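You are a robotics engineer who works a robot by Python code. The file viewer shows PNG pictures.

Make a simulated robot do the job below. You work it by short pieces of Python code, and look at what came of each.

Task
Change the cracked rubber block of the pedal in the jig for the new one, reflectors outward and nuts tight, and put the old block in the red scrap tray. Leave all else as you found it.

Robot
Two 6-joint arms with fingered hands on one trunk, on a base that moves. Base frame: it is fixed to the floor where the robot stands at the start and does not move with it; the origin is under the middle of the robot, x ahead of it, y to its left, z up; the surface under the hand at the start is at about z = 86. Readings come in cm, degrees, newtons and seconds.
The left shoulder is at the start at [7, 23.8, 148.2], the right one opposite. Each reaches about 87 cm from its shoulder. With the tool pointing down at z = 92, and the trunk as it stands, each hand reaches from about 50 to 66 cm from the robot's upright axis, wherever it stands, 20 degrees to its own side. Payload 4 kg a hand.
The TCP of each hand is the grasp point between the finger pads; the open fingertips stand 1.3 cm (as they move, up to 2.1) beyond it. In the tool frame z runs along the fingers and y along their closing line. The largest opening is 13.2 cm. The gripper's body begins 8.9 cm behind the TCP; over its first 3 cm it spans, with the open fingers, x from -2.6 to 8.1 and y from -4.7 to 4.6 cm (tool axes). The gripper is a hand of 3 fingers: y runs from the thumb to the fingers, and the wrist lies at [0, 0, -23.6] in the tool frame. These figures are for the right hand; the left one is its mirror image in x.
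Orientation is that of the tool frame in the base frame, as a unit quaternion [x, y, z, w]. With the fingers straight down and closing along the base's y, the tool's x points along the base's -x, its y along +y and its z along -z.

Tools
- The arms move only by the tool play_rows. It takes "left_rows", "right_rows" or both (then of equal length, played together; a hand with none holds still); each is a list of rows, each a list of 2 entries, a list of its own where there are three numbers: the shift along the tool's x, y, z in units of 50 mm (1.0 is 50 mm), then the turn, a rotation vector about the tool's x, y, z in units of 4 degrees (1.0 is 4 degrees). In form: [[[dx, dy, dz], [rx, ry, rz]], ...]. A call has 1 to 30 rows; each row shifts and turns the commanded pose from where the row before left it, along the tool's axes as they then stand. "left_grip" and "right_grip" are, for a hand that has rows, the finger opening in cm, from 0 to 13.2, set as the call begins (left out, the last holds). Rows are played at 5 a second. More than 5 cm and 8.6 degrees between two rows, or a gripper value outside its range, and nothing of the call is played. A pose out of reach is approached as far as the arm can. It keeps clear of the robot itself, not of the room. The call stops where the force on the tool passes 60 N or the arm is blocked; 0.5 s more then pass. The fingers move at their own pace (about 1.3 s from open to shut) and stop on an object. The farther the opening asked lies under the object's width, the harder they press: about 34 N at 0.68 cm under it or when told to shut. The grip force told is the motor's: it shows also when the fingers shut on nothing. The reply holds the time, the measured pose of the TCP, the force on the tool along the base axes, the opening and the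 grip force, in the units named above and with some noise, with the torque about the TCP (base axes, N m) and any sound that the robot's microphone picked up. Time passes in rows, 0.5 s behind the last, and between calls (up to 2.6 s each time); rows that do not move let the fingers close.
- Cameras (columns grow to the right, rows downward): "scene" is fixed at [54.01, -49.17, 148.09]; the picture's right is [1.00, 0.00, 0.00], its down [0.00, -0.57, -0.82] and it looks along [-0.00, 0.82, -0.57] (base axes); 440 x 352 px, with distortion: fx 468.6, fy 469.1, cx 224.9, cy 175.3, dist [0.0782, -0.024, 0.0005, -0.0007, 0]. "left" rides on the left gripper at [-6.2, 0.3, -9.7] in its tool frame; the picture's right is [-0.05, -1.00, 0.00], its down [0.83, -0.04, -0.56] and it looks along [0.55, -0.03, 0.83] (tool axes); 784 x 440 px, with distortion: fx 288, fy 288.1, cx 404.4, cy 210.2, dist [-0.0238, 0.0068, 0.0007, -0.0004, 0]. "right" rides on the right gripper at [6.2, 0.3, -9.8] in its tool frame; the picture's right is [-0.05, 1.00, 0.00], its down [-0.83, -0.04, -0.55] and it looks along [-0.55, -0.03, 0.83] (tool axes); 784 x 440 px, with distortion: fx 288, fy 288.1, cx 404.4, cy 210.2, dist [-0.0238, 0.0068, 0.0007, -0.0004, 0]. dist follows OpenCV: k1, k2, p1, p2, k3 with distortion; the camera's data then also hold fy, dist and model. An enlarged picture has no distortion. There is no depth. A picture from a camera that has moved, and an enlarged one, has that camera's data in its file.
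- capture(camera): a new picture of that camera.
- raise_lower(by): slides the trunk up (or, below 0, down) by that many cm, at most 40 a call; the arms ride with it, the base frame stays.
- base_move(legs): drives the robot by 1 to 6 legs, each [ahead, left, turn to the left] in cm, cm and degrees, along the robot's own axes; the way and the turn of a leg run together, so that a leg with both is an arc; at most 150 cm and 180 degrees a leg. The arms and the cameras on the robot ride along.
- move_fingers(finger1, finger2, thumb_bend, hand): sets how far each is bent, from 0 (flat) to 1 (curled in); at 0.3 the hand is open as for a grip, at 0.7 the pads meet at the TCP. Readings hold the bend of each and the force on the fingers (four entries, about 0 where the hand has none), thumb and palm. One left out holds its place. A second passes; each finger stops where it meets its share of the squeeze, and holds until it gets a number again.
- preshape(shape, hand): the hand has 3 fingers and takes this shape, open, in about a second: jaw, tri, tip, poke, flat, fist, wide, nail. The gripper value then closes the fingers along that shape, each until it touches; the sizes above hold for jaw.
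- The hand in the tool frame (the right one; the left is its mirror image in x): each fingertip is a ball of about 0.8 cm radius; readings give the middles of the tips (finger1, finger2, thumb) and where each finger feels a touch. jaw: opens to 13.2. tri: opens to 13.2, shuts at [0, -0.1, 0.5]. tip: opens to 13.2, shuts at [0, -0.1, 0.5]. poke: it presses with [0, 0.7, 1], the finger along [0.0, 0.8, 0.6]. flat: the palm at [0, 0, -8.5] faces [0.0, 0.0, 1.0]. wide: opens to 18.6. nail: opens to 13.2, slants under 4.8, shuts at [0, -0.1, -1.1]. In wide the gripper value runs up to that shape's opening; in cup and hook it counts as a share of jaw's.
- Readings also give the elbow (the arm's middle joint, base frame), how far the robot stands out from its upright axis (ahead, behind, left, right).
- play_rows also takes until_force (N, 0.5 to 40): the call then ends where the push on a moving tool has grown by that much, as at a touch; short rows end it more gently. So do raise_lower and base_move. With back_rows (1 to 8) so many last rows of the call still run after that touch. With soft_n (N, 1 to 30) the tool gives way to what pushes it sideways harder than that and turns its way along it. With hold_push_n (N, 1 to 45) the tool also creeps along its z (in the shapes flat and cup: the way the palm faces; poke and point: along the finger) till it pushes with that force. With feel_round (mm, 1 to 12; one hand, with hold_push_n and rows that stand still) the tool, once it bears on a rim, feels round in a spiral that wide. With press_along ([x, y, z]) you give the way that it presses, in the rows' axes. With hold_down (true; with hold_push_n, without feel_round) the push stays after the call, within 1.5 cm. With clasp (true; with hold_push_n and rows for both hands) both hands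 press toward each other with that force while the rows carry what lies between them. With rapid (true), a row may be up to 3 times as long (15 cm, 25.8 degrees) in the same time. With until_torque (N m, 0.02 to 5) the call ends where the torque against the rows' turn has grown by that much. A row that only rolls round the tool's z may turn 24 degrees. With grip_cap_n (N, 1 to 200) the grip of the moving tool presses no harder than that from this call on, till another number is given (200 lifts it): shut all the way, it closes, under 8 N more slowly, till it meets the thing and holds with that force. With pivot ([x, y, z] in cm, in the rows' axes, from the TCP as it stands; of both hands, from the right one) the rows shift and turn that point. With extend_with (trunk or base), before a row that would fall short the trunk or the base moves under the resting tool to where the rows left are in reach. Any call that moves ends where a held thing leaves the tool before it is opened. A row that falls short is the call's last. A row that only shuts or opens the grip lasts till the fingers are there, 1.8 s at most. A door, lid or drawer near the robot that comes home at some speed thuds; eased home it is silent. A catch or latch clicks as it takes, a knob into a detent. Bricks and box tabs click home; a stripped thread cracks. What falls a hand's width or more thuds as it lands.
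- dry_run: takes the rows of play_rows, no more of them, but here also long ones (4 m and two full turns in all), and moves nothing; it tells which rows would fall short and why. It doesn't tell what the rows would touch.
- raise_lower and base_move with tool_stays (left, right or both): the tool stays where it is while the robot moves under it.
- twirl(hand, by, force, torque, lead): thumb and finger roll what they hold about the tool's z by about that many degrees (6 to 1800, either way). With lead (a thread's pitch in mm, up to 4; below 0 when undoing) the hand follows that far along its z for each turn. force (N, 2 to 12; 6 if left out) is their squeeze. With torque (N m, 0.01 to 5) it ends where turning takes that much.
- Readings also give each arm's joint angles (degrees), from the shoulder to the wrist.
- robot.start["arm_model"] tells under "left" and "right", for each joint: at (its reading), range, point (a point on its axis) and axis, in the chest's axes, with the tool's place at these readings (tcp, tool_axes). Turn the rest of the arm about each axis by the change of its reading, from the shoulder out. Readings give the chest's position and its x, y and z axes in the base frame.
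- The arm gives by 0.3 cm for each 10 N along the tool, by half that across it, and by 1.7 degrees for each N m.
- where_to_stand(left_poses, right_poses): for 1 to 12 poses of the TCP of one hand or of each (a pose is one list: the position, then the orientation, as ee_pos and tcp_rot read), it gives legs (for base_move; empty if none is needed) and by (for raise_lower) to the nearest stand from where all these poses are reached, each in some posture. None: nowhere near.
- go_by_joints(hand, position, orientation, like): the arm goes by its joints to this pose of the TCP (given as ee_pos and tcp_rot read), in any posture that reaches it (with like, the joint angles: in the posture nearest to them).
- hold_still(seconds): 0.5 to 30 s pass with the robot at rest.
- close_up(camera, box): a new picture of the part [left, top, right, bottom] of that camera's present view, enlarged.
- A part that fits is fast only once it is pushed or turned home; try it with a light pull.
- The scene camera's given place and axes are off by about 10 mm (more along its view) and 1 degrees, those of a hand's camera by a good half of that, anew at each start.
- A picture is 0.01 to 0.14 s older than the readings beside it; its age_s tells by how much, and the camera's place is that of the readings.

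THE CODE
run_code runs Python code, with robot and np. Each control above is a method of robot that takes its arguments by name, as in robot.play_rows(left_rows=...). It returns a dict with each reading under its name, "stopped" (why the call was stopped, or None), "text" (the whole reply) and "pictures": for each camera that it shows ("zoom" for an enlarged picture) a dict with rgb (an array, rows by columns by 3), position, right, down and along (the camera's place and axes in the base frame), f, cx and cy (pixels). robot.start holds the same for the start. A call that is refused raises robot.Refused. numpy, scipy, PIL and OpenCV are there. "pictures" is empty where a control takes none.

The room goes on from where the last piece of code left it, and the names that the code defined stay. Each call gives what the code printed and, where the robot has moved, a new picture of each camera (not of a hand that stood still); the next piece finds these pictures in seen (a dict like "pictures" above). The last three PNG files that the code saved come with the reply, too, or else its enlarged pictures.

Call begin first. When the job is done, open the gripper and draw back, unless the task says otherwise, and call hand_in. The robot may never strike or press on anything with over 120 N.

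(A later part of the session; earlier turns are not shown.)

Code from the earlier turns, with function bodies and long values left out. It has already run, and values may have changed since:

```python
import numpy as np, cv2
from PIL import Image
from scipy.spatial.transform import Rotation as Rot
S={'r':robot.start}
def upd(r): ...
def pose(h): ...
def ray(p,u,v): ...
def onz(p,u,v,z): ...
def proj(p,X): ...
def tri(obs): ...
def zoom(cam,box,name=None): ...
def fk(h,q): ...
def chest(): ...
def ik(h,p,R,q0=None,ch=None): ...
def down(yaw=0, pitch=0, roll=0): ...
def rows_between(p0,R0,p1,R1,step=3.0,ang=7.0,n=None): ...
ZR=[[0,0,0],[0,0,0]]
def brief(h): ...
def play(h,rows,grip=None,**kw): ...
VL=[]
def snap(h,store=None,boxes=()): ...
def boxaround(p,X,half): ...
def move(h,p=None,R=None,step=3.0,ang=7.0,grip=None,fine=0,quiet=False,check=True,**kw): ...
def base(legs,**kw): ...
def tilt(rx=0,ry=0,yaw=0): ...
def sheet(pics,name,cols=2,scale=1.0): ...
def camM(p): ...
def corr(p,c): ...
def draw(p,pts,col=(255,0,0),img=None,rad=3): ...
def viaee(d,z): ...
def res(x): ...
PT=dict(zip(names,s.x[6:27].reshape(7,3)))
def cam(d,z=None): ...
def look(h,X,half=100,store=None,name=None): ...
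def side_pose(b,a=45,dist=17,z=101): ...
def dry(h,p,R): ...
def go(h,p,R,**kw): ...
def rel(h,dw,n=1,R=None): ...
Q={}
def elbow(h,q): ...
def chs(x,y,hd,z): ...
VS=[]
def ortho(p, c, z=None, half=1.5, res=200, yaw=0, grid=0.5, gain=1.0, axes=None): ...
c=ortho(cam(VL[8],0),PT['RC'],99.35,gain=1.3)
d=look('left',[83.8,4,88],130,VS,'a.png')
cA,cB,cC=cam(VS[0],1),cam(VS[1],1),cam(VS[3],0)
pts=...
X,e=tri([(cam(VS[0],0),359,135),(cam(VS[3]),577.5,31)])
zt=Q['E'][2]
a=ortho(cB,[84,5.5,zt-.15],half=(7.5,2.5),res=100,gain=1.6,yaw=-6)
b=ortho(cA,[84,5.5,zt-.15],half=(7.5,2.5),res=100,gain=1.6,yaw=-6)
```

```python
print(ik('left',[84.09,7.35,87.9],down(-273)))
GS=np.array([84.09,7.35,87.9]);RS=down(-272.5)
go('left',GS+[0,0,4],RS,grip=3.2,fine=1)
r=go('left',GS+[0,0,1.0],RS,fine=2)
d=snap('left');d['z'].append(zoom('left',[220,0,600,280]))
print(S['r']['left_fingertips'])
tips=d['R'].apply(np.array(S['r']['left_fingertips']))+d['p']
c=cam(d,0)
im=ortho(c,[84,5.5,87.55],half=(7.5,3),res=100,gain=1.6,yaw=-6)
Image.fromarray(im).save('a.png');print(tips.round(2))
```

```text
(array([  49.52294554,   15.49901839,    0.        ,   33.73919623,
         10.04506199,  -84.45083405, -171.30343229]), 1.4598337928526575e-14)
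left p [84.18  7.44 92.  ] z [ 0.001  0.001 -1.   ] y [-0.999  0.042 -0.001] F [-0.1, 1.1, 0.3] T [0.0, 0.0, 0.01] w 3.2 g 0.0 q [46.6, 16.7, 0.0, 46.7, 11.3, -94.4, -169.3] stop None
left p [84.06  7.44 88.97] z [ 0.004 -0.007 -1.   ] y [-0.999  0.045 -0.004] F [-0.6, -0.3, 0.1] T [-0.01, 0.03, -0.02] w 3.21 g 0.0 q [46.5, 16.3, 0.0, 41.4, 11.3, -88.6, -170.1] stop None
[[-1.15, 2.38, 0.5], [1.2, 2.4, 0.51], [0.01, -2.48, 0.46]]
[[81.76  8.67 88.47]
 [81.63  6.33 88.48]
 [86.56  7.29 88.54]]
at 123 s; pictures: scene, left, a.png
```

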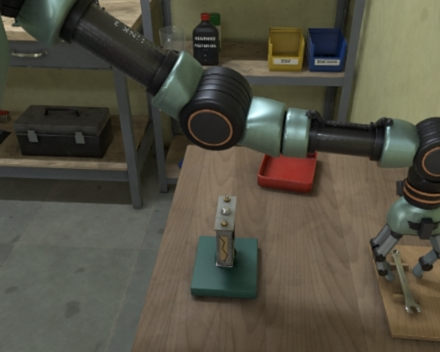

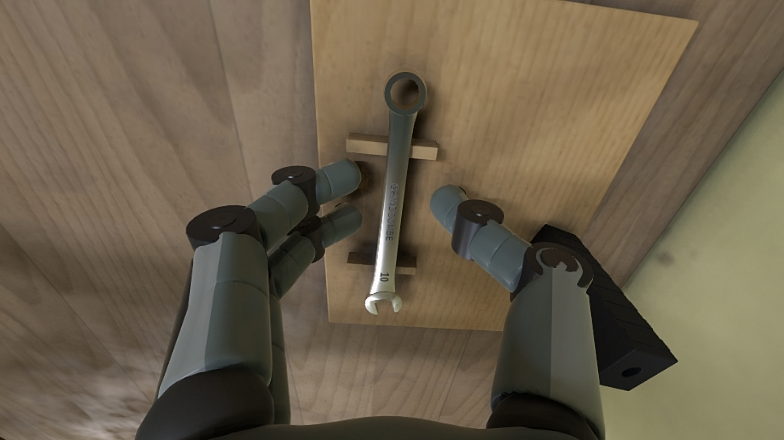

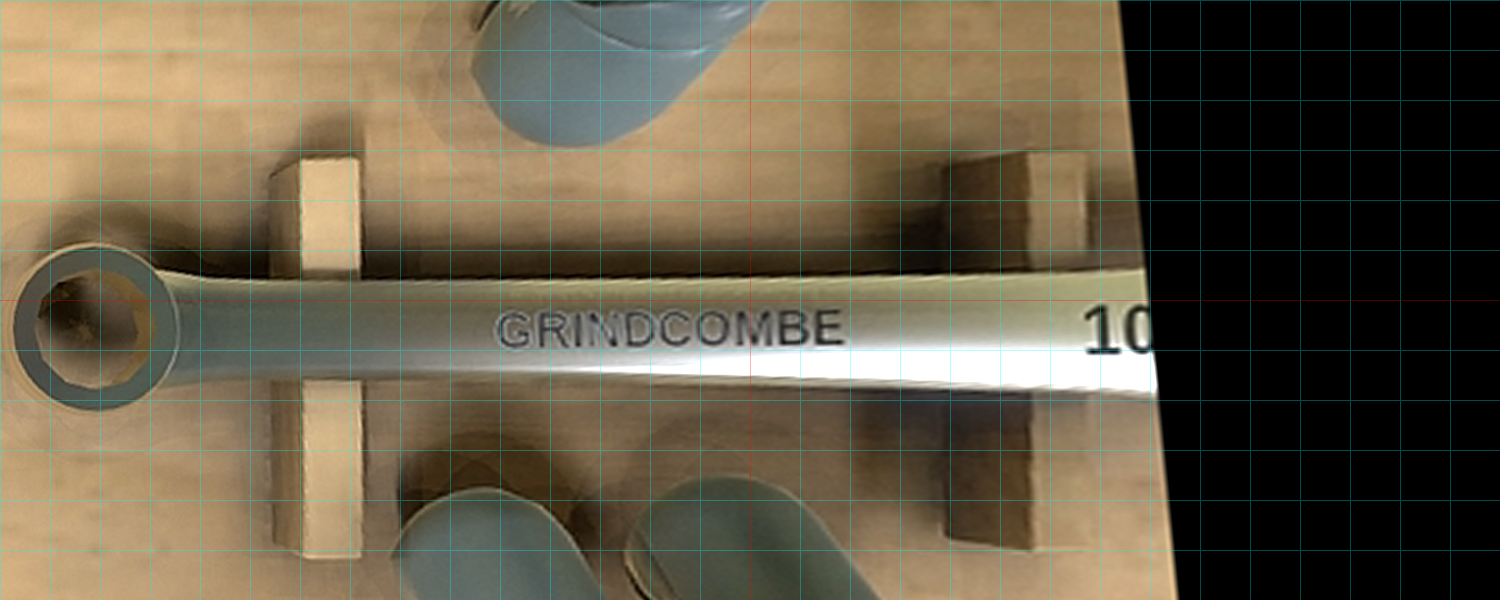

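```python
def txt(r,keys=('stop','touch','sound','force','twirl','ended','short','felt')):
    for l in r['text'].split('\n'):
        k=l.split(':')[0]
        if k not in STD: print('  |',l)
STD=set(robot.start.keys())
r=play('left',rel('left',[-0.18,-0.1,-0.6],n=2)+[ZR],grip=2.6);brief('left')
r=play('left',rel('left',[0,0,-1.4],n=14),until_force=2);brief('left');txt(r);print(r['left_fingertips'],r['left_finger forces'])
```

```text
left p [83.79  7.32 88.37] z [ 0.004 -0.007 -1.   ] y [-0.999  0.045 -0.004] F [2.0, -0.2, 2.8] T [0.0, 0.01, -0.04] w 2.5 g 0.0 q [46.4, 16.0, 0.0, 40.7, 11.2, -87.7, -170.1] stop None
STOPPED stopped in row 3 (left hand): the force on the tool changed by as much as was asked; the commanded pose now lies on the row's line, as far along as the tool got
left p [84.04  7.39 88.43] z [ 0.001 -0.004 -1.   ] y [-0.999  0.045 -0.002] F [0.7, -0.4, 1.5] T [0.01, 0.02, 0.0] w 2.65 g 0.0 q [46.6, 15.9, 0.0, 40.4, 11.1, -87.8, -170.1] stop stopped in row 3 (left hand): the force on the tool changed by as much as was asked; the commanded pose now lies on the row's line, as far along as the tool got
  | left_touch: [[-1.29, 2.12, 1.53], -, -]
  | left joints allow a turn about the tool's z of: [0.0, -340.0]
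  | stopped in row 3 (left hand): the force on the tool changed by as much as was asked; the commanded pose now lies on the row's line, as far along as the tool got
[[-1.23, 2.14, 0.54], [1.26, 2.16, 0.49], [0.04, -2.23, 0.44]] [1.8, 0.1, 0.0, 0.0, 0.0, 0.0]
at 125 s; pictures: scene, left
```

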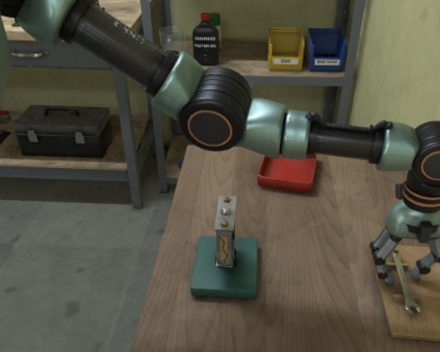

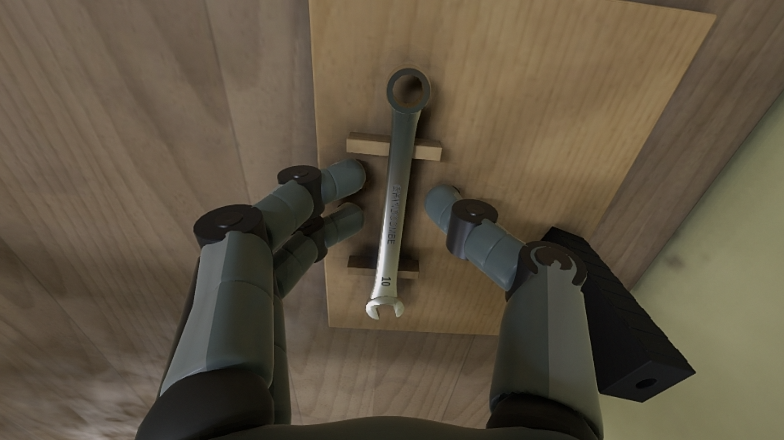

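```python
r=play('left',rel('left',[0,0,0.08],n=1)+[ZR]*6,grip=0,grip_cap_n=8);brief('left');txt(r);print(r['left_fingertips'],r['left_finger forces'])
z1=zoom('left',[270,50,530,330])
r=play('left',[ZR]*5,grip=0,grip_cap_n=200);brief('left');txt(r);print(r['left_fingertips'],r['left_finger forces'])
z2=zoom('left',[270,50,530,330])
sheet([z1,z2],'a.png')
zoom('scene',[360,225,440,320],'b.png')
```

```text
left p [83.99  7.41 88.41] z [ 0.004 -0.007 -1.   ] y [-0.999  0.045 -0.004] F [-0.1, -0.1, -0.8] T [0.03, 0.0, 0.04] w 0.0 g 8.0 q [46.2, 16.0, 0.0, 41.1, 11.3, -87.9, -170.0] stop None
  | left_mean force: [-0.2, 0.02, 0.18]
  | right_mean force: [0.05, -0.01, -0.08]
  | left joints allow a turn about the tool's z of: [0.0, -340.0]
[[-1.2, 0.39, 0.32], [1.18, 0.43, 0.44], [-0.05, -0.42, 0.34]] [0.0, 0.1, 0.1, 0.1, 0.0, 0.1]
left p [83.99  7.4  88.41] z [ 0.004 -0.007 -1.   ] y [-0.999  0.045 -0.004] F [-1.1, 0.3, 0.2] T [0.01, 0.01, 0.03] w 0.0 g 19.1 q [46.2, 16.0, 0.0, 41.1, 11.3, -87.9, -170.0] stop None
  | left_mean force: [0.11, -0.03, -0.05]
  | right_mean force: [0.13, 0.12, 0.02]
  | left joints allow a turn about the tool's z of: [0.0, -340.0]
[[-1.18, -0.04, 0.45], [1.2, 0.04, 0.39], [0.01, 0.09, 0.12]] [0.1, 0.0, 0.1, 0.0, 0.1, 0.0]
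at 129 s; pictures: scene, left, a.png, b.png
```

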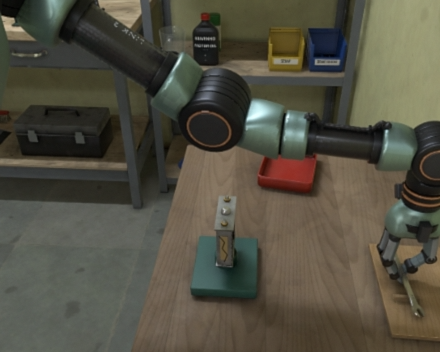

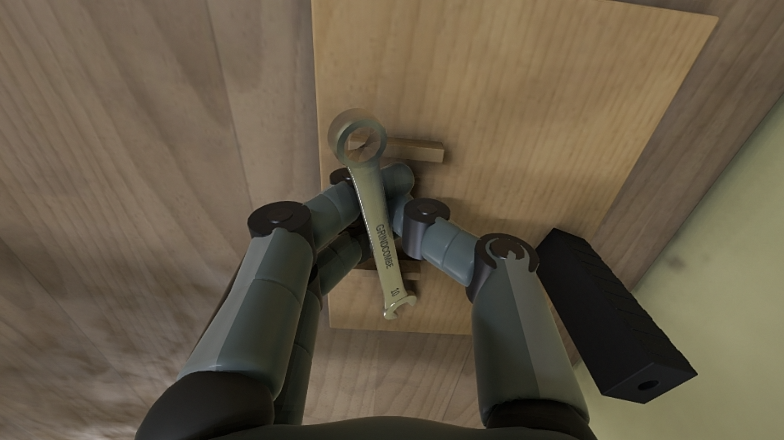

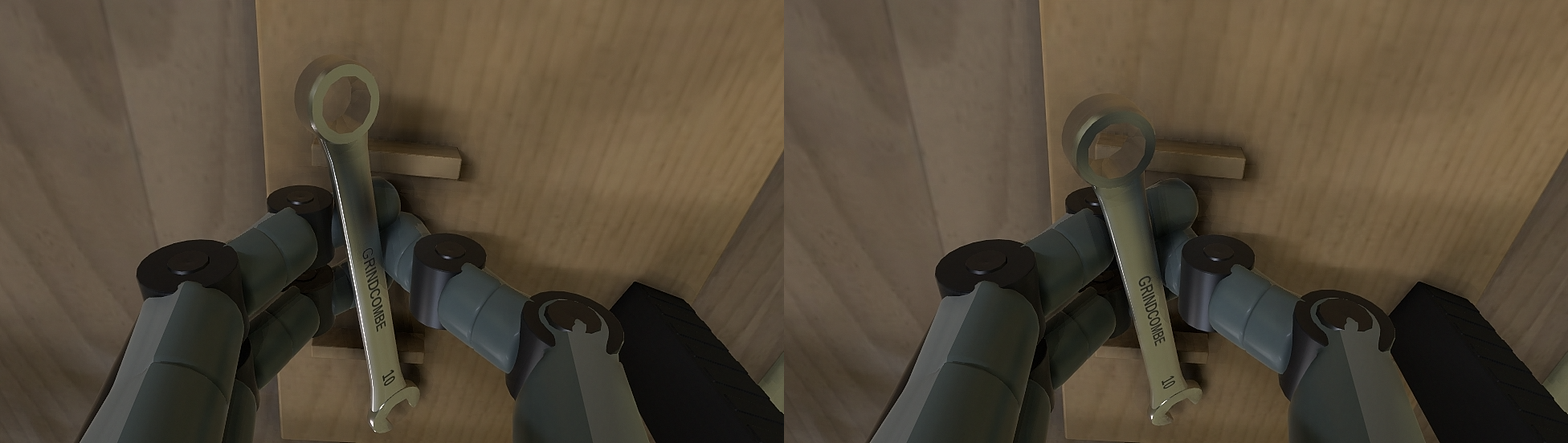

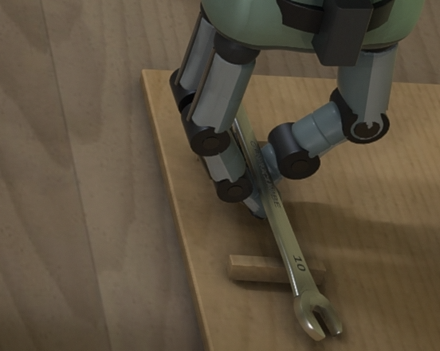

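```python
ims=[]
r=play('left',[ZR]*2,grip=0,grip_cap_n=8)
for g in (0.4,0.8,1.2,1.6,2.2):
    r=play('left',[ZR]*2,grip=g);print(g,r['left_width'],r['left_fingertips'],r['left_finger forces'],r['left_bend']);txt(r) if 'sound' in r['text'] else None
    ims.append(zoom('left',[270,50,530,330]))
sheet(ims,'a.png',2)
```

```text
0.4 0.38 [[-1.21, 1.03, 0.5], [1.25, 1.05, 0.54], [0.02, -1.14, 0.38]] [0.1, 0.3, 0.0, 0.0, 0.1, 0.1] [0.69, 0.69, 0.69]
0.8 0.81 [[-1.18, 1.25, 0.52], [1.21, 1.14, 0.54], [0.05, -1.27, 0.39]] [0.1, 0.3, 0.0, 0.1, 0.0, 0.0] [0.68, 0.68, 0.67]
1.2 1.17 [[-1.17, 1.39, 0.5], [1.25, 1.3, 0.45], [0.03, -1.54, 0.42]] [0.1, 0.1, 0.0, 0.1, 0.1, 0.1] [0.67, 0.66, 0.66]
1.6 1.54 [[-1.24, 1.64, 0.55], [1.26, 1.48, 0.48], [-0.02, -1.62, 0.5]] [0.1, 0.1, 0.1, 0.1, 0.0, 0.1] [0.65, 0.65, 0.65]
2.2 2.16 [[-1.18, 1.91, 0.53], [1.18, 1.94, 0.45], [-0.02, -2.08, 0.37]] [0.0, 0.1, 0.1, 0.0, 0.0, 0.0] [0.63, 0.63, 0.63]
at 134 s; pictures: scene, left, a.png
```

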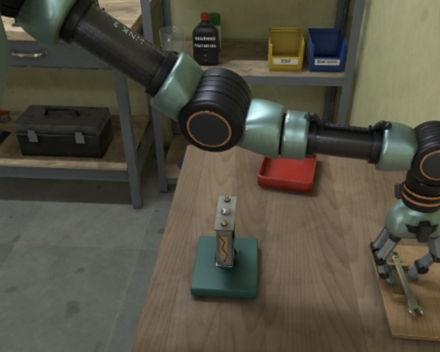

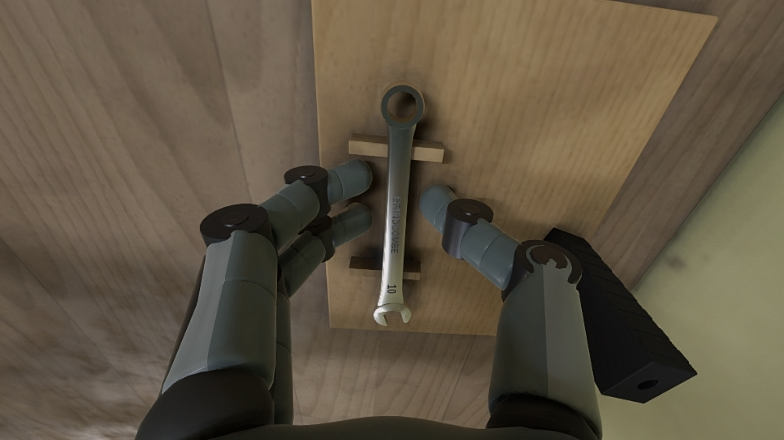

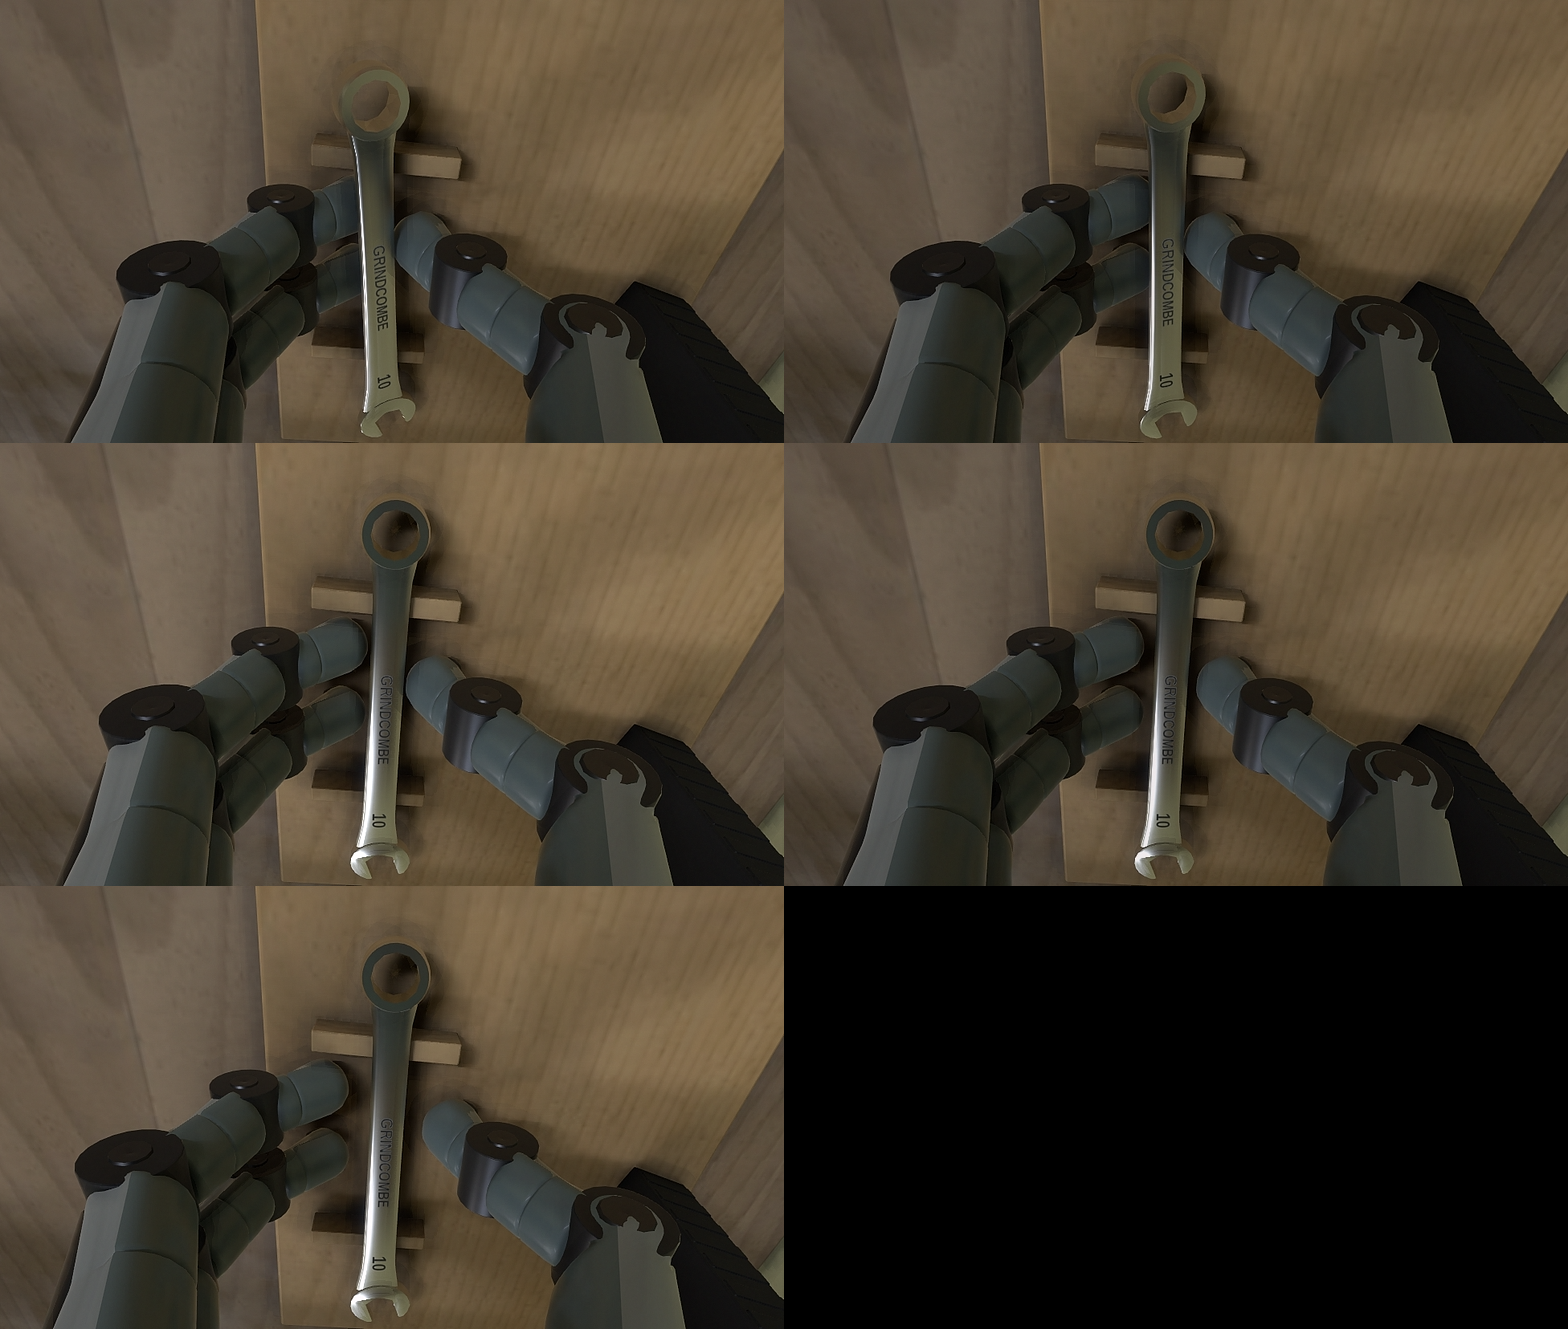

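```python
def fing(h='left'):
    r=S['r'];print('  w',r[h+'_width'],'g',r[h+'_grip_force'],'tips',r[h+'_fingertips'],'ff',r[h+'_finger forces'],'touch',[l for l in r['text'].split('\n') if l.startswith(h+'_touch')],[l for l in r['text'].split('\n') if 'sound' in l or 'heard' in l])
p,R=pose('left')
r=move('left',p+[0,-0.1,0.2],R*Rot.from_euler('x',-2.2,degrees=True),fine=1)
r=play('left',[ZR]*2,grip=1.3,grip_cap_n=200);fing()
r=play('left',[ZR]*3,grip=0.9);fing();brief('left')
zoom('left',[270,50,530,330],'a.png')
```

```text
left p [84.09  7.27 88.57] z [-0.035 -0.001 -0.999] y [-0.998  0.042  0.035] F [0.1, -0.7, 0.5] T [-0.01, 0.01, 0.0] w 2.17 g 0.1 q [50.1, 15.8, 0.0, 34.6, 10.5, -87.6, -170.9] stop None
  w 1.25 g 7.4 tips [[-1.21, 1.09, 0.37], [1.14, 0.97, 0.45], [-0.04, -0.73, -0.01]] ff [2.1, 2.3, 0.1, 0.0, 6.7, 0.0] touch ['left_touch: [[-1.21, 0.57, 0.62], [1.1, 0.38, 0.57], [0.08, -0.4, 0.72]]'] []
  w 0.82 g 2.4 tips [[-1.21, 1.16, 0.58], [1.2, 1.07, 0.5], [0.0, -0.62, 0.08]] ff [1.8, 1.7, 0.0, 0.0, 6.5, 0.1] touch ['left_touch: [[-1.19, 0.46, 0.64], [1.09, 0.44, 0.65], [0.04, -0.35, 0.79]]'] []
left p [84.07  7.37 88.91] z [-0.028 -0.002 -1.   ] y [-0.999  0.042  0.028] F [-1.8, 0.2, 6.8] T [-0.02, 0.0, -0.02] w 0.82 g 2.4 q [50.1, 15.9, 0.0, 35.2, 10.6, -88.0, -170.9] stop None
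at 138 s; pictures: scene, left, a.png
```

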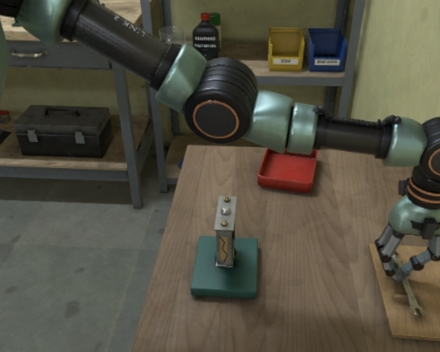

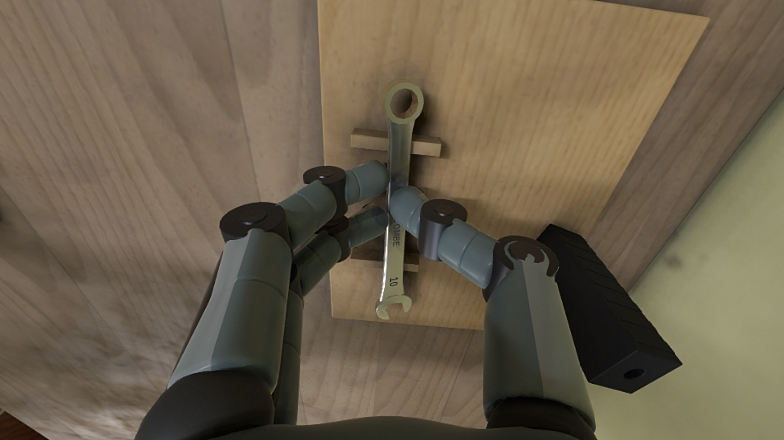

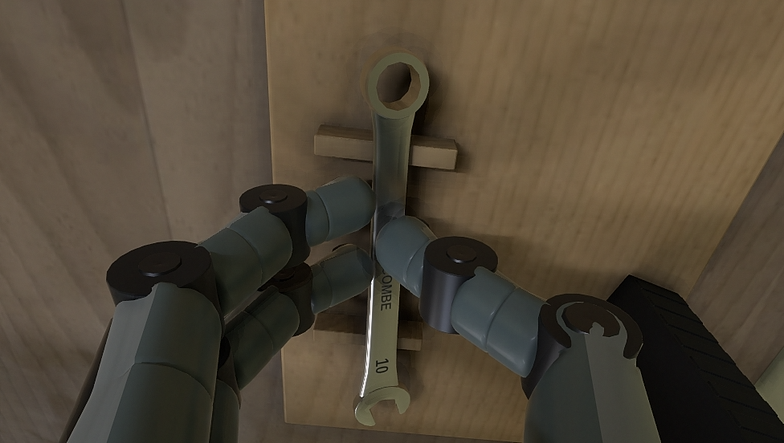

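```python
r=play('left',[ZR]*2,grip=2.2);fing();brief('left')
p,R=pose('left')
r=move('left',[p[0],p[1],88.50],R,fine=1)
def mf(f,t,h='left',f2=None):
    r=upd(robot.move_fingers(finger1=f,finger2=f if f2 is None else f2,thumb_bend=t,hand=h));print(f,t,r[h+'_bend'],'p',r[h+'_ee_pos'],'F',r[h+'_contact_force']);fing(h);return r
for b in (0.655,0.67,0.68,0.69):
    r=mf(b,b)
zoom('left',[270,50,530,330],'a.png')
```

```text
w 2.18 g 0.2 tips [[-1.21, 1.87, 0.55], [1.25, 1.88, 0.52], [0.07, -1.93, 0.4]] ff [0.0, 0.1, 0.0, 0.1, 0.1, 0.0] touch [] []
left p [84.22  7.45 89.07] z [-0.033 -0.001 -0.999] y [-0.999  0.044  0.032] F [0.5, 1.2, 0.0] T [-0.03, 0.0, -0.02] w 2.18 g 0.2 q [50.1, 16.0, 0.0, 35.4, 10.6, -88.4, -170.9] stop None
left p [84.25  7.38 88.48] z [-0.034 -0.005 -0.999] y [-0.998  0.045  0.034] F [-0.6, 2.2, 5.8] T [0.04, -0.1, 0.03] w 2.07 g 0.0 q [51.8, 15.7, 0.0, 30.9, 10.3, -85.6, -171.7] stop None
0.655 0.655 [0.65, 0.65, 0.62] p [84.2, 7.31, 88.27] F [-0.8, 0.2, 4.2]
  w 2.27 g 1.9 tips [[-1.17, 1.61, 0.48], [1.2, 1.61, 0.46], [0.0, -1.85, 0.29]] ff [0.0, 0.4, 0.0, 0.0, 3.8, 0.0] touch ['left_touch: [-, [0.66, 1.45, 1.43], [-0.11, -2.12, 1.29]]'] []
0.67 0.67 [0.67, 0.67, 0.69] p [84.47, 7.2, 88.62] F [1.6, 0.2, 7.0]
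  w 1.46 g 3.6 tips [[-1.2, 1.3, 0.52], [1.21, 1.45, 0.5], [0.02, -1.31, 0.54]] ff [0.2, 0.1, 0.0, 0.0, 7.5, 0.0] touch ['left_touch: [-, -, [-0.2, -1.66, 1.61]]'] []
0.68 0.68 [0.68, 0.68, 0.69] p [84.26, 7.19, 88.52] F [1.1, 0.8, 9.2]
  w 1.39 g 5.8 tips [[-1.2, 1.1, 0.51], [1.18, 1.1, 0.5], [-0.04, -1.42, 0.71]] ff [0.2, 0.5, 0.0, 0.0, 10.5, 0.1] touch ['left_touch: [-, [1.21, 0.36, 0.55], [-0.23, -1.69, 1.54]]'] []
0.69 0.69 [0.68, 0.68, 0.69] p [84.25, 7.19, 88.56] F [-0.1, 0.0, 8.4]
  w 1.35 g 6.0 tips [[-1.2, 1.1, 0.51], [1.18, 1.1, 0.5], [0.04, -1.55, 0.67]] ff [0.3, 0.5, 0.1, 0.0, 9.9, 0.1] touch ['left_touch: [[-1.21, 0.42, 0.42], [1.23, 0.32, 0.34], [-0.11, -1.73, 1.58]]'] []
at 146 s; pictures: scene, left, a.png
```

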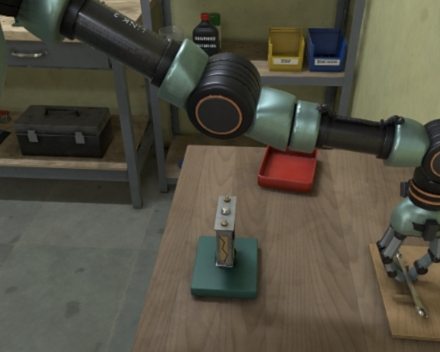

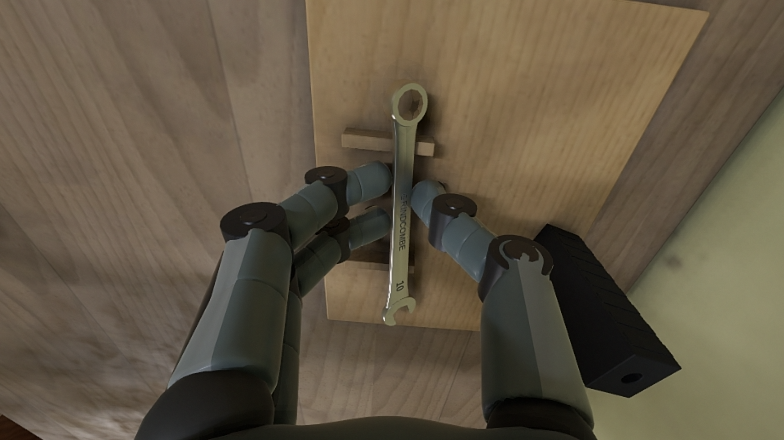

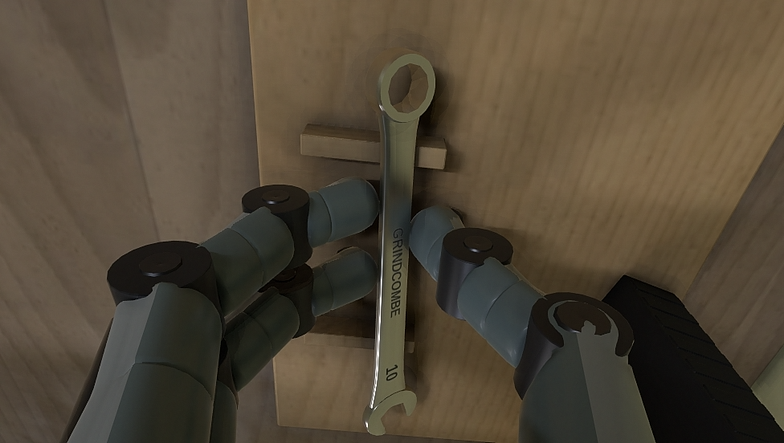

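```python
za=zoom('scene',[368,245,440,322])
r=mf(0.63,0.63)
r=play('left',rel('left',[0,0,0.6],n=1)+[ZR]*2,grip=2.4);fing();brief('left')
zb=zoom('scene',[368,245,440,322])
sheet([cv2.resize(z['rgb'],None,fx=2,fy=2,interpolation=cv2.INTER_CUBIC) for z in (za,zb)],'a.png')
```

```text
0.63 0.63 [0.63, 0.63, 0.61] p [84.31, 7.16, 88.45] F [-1.1, 0.9, 5.8]
  w 3.19 g 2.9 tips [[-1.21, 1.86, 0.47], [1.22, 1.91, 0.43], [-0.01, -2.6, 0.55]] ff [0.0, 0.1, 0.0, 0.0, 5.9, 0.0] touch ['left_touch: [-, -, [-0.52, -2.89, 1.51]]'] []
  w 2.29 g 0.1 tips [[-1.2, 2.11, 0.56], [1.13, 2.01, 0.6], [-0.06, -2.28, 0.5]] ff [0.0, 0.0, 0.0, 0.0, 0.0, 0.0] touch [] []
left p [84.21  7.25 88.61] z [-0.04  -0.005 -0.999] y [-0.998  0.047  0.039] F [-0.2, -0.2, 0.3] T [0.02, 0.01, -0.02] w 2.29 g 0.1 q [51.6, 15.8, 0.0, 31.9, 10.5, -86.7, -171.6] stop None
at 149 s; pictures: scene, left, a.png
```

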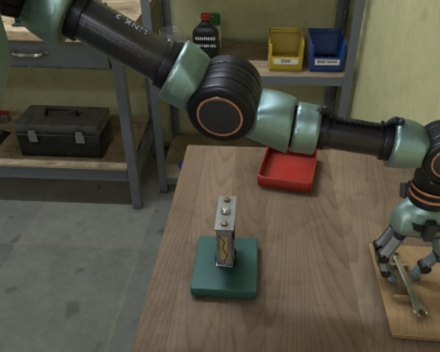

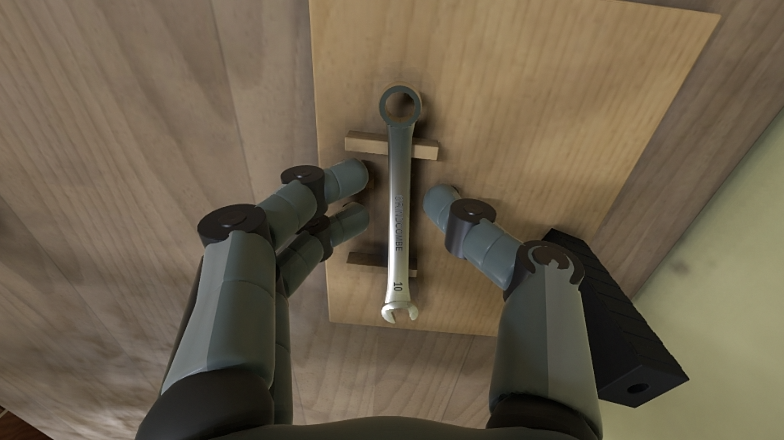

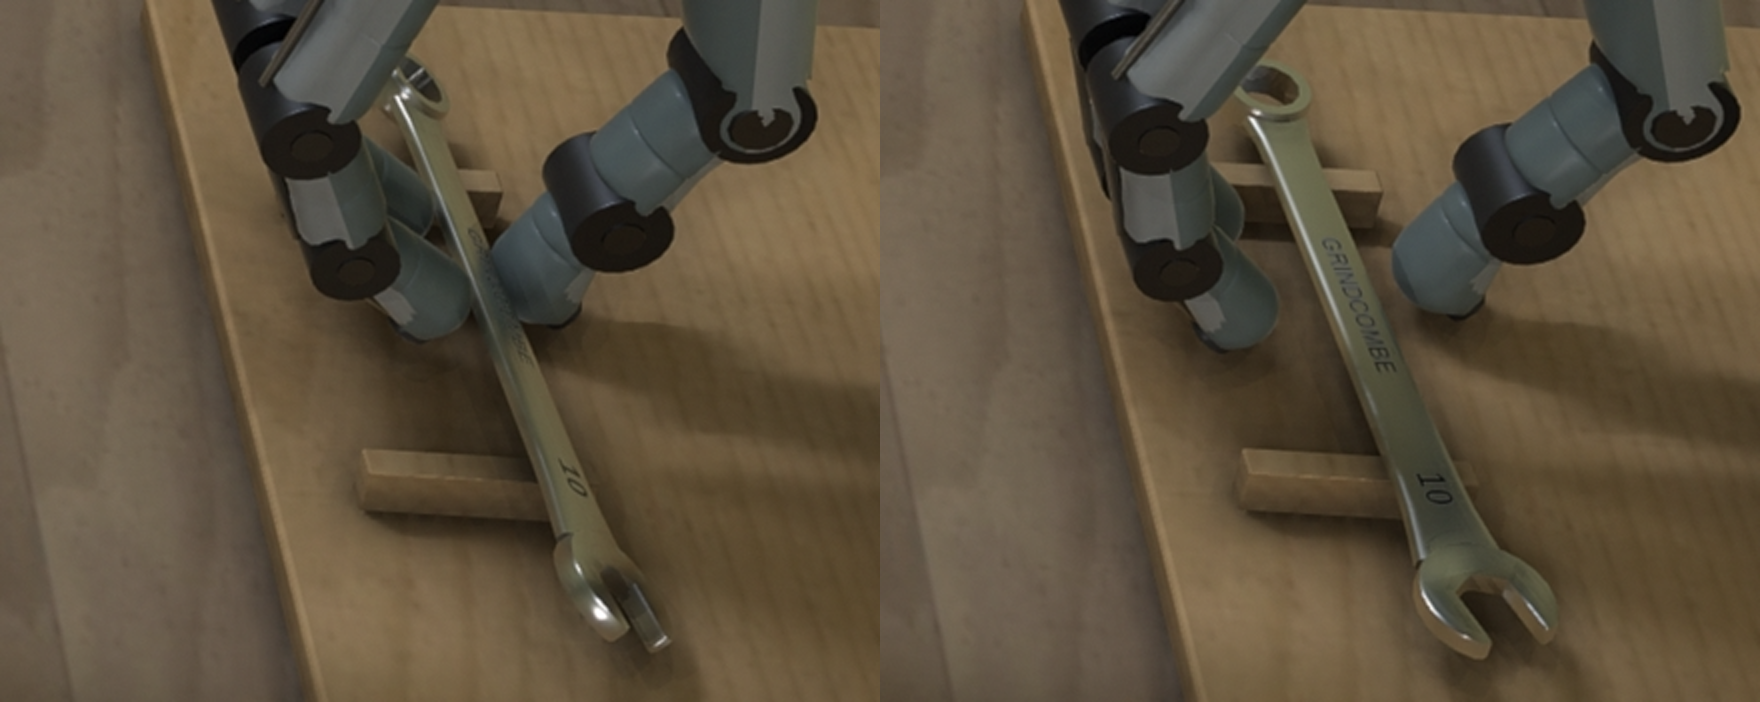

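```python
r=play('left',rel('left',[-0.12,0,0.06],n=1)+[ZR]*3);brief('left')
ims=[]
for b in (0.65,0.665,0.675,0.69):
    r=mf(b,b);ims.append(zoom('left',[310,70,490,330]))
sheet([i['rgb'][:,200:584] for i in ims],'a.png',4)
```

```text
left p [83.96  7.29 88.63] z [-0.038 -0.006 -0.999] y [-0.998  0.047  0.038] F [-0.5, 0.2, 0.0] T [0.02, 0.04, 0.0] w 2.42 g 0.2 q [50.8, 15.9, 0.0, 33.5, 10.7, -87.5, -171.4] stop None
0.65 0.65 [0.65, 0.65, 0.65] p [83.96, 7.3, 88.64] F [0.3, 0.2, 0.9]
  w 2.09 g 0.1 tips [[-1.21, 1.71, 0.52], [1.16, 1.59, 0.48], [-0.05, -1.72, 0.4]] ff [0.1, 0.0, 0.0, 0.0, 0.0, 0.0] touch [] []
0.665 0.665 [0.66, 0.66, 0.66] p [83.96, 7.29, 88.63] F [0.0, 0.5, -0.2]
  w 1.74 g 0.7 tips [[-1.22, 1.52, 0.54], [1.26, 1.49, 0.55], [0.0, -1.66, 0.43]] ff [0.1, 0.0, 0.1, 0.0, 0.1, 0.1] touch [] []
0.675 0.675 [0.67, 0.67, 0.67] p [83.96, 7.29, 88.63] F [1.0, -0.4, 0.9]
  w 1.43 g 0.7 tips [[-1.21, 1.29, 0.53], [1.2, 1.34, 0.44], [-0.03, -1.45, 0.43]] ff [0.7, 0.0, 0.1, 0.1, 0.8, 0.0] touch ['left_touch: [[-1.16, 0.61, 0.55], -, [0.01, -0.49, 0.51]]'] []
0.69 0.69 [0.68, 0.69, 0.67] p [83.94, 7.3, 88.61] F [0.8, -0.8, -0.4]
  w 1.28 g 4.1 tips [[-1.22, 1.18, 0.36], [1.21, 1.12, 0.49], [-0.02, -1.21, 0.32]] ff [1.5, 2.7, 0.0, 0.0, 4.0, 0.0] touch ['left_touch: [[-1.18, 0.5, 0.33], [1.04, 0.42, 0.6], [-0.03, -0.64, 0.31]]'] []
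at 154 s; pictures: scene, left, a.png
```

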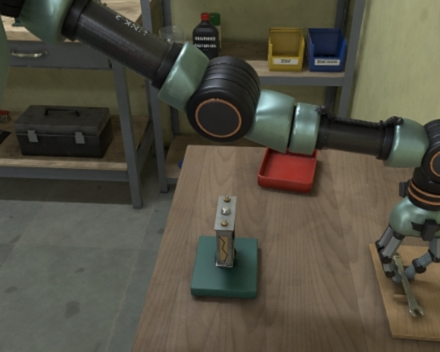

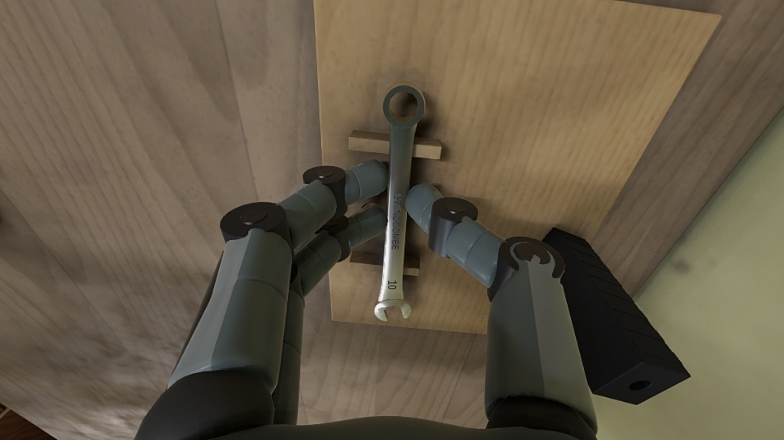

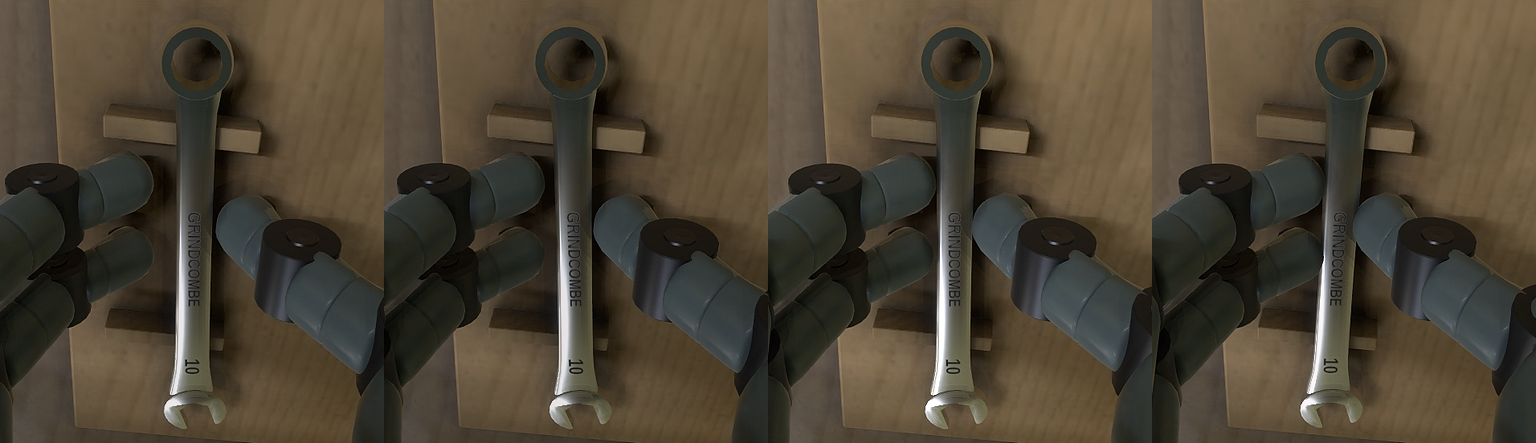

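```python
ims=[]
for b in (0.705,0.72,0.74):
    r=mf(b,b);ims.append(zoom('left',[310,70,490,330]))
    if abs(r['left_fingertips'][0][1]-r['left_fingertips'][2][1])<2.1: break
sheet([i['rgb'][:,200:584] for i in ims],'a.png',4)
```

```text
0.705 0.705 [0.68, 0.69, 0.69] p [84.01, 7.38, 88.94] F [-1.1, 0.9, 3.1]
  w 1.1 g 14.1 tips [[-1.2, 0.87, 0.86], [1.14, 0.8, 0.73], [-0.01, -1.51, 0.56]] ff [7.3, 7.9, 0.0, 0.1, 14.3, 0.0] touch ['left_touch: [[-1.21, 0.27, 0.81], [1.1, 0.2, 0.68], [0.01, -0.84, 0.58]]'] []
0.72 0.72 [0.63, 0.64, 0.87] p [84.12, 7.26, 88.82] F [0.1, -0.6, -1.0]
  w 0.51 g 10.2 tips [[-1.23, 1.89, 0.55], [1.21, 1.81, 0.44], [0.01, 0.95, -0.84]] ff [3.5, 4.4, 0.0, 0.0, 12.1, 0.0] touch ['left_touch: [[-1.14, 1.88, -0.06], [1.12, 1.7, -0.09], [0.27, 1.63, -0.13]]'] []
at 156 s; pictures: scene, left, a.png
```

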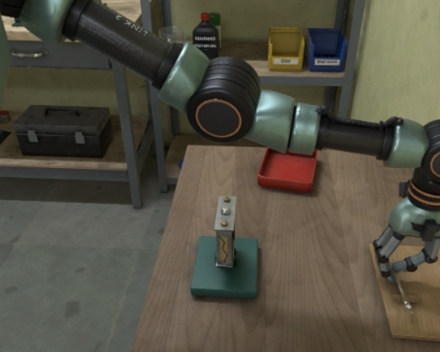

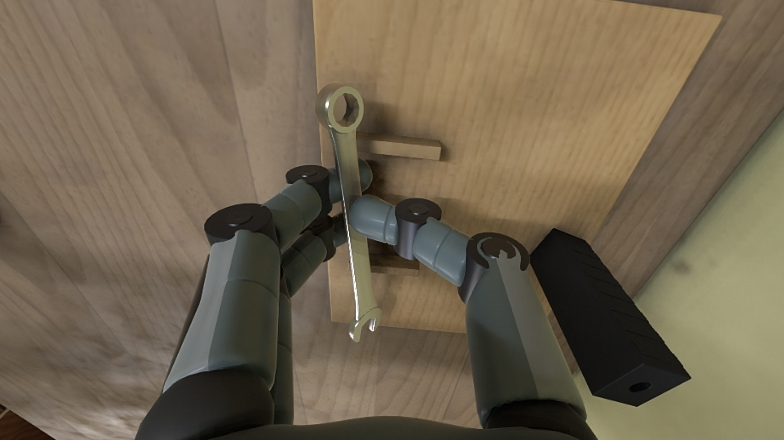

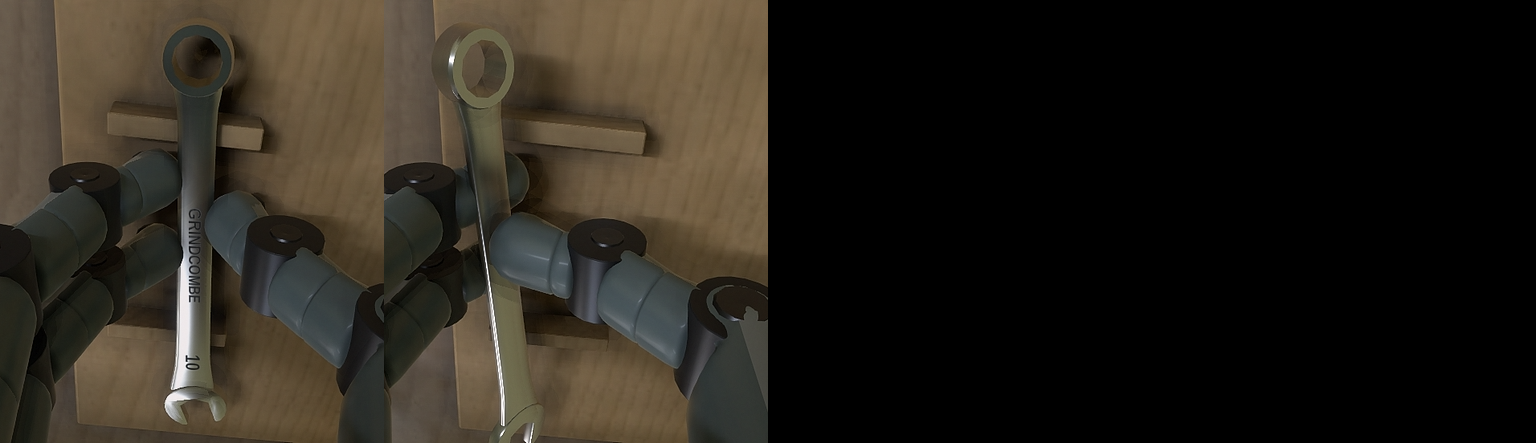

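```python
r=upd(robot.hold_still(seconds=2));fing();print(r['left_bend'])
za=zoom('scene',[362,245,440,322]);zl=zoom('left',[290,70,470,350])
r=upd(robot.move_fingers(thumb_bend=0.9,hand='left'));fing();print(r['left_bend']);txt(r)
zb=zoom('scene',[362,245,440,322]);zm=zoom('left',[290,70,470,350])
sheet([cv2.resize(z['rgb'],None,fx=2,fy=2,interpolation=cv2.INTER_CUBIC) for z in (za,zb)],'a.png');sheet([zl,zm],'b.png')
```

```text
w 0.49 g 9.9 tips [[-1.24, 1.85, 0.6], [1.15, 1.91, 0.5], [0.0, 1.12, -0.74]] ff [3.9, 4.8, 0.0, 0.1, 11.7, 0.0] touch ['left_touch: [[-1.07, 1.95, -0.17], [1.04, 1.71, -0.09], [0.05, 1.56, -0.23]]'] []
[0.64, 0.64, 0.9]
  w 1.22 g 8.3 tips [[-1.19, 1.7, 0.37], [1.22, 1.57, 0.38], [-0.03, 2.01, -2.1]] ff [3.0, 4.1, 0.0, 0.0, 9.5, 0.0] touch ['left_touch: [[-1.24, 2.97, -1.72], [1.14, 2.89, -1.77], [0.08, 2.58, -1.8]]'] []
[0.65, 0.66, 0.96]
  | left_mean force: [-0.2, -0.15, -0.35]
  | left_touch: [[-1.24, 2.97, -1.72], [1.14, 2.89, -1.77], [0.08, 2.58, -1.8]]
  | right_mean force: [-0.11, 0.11, 0.05]
at 159 s; pictures: scene, left, a.png, b.png
```

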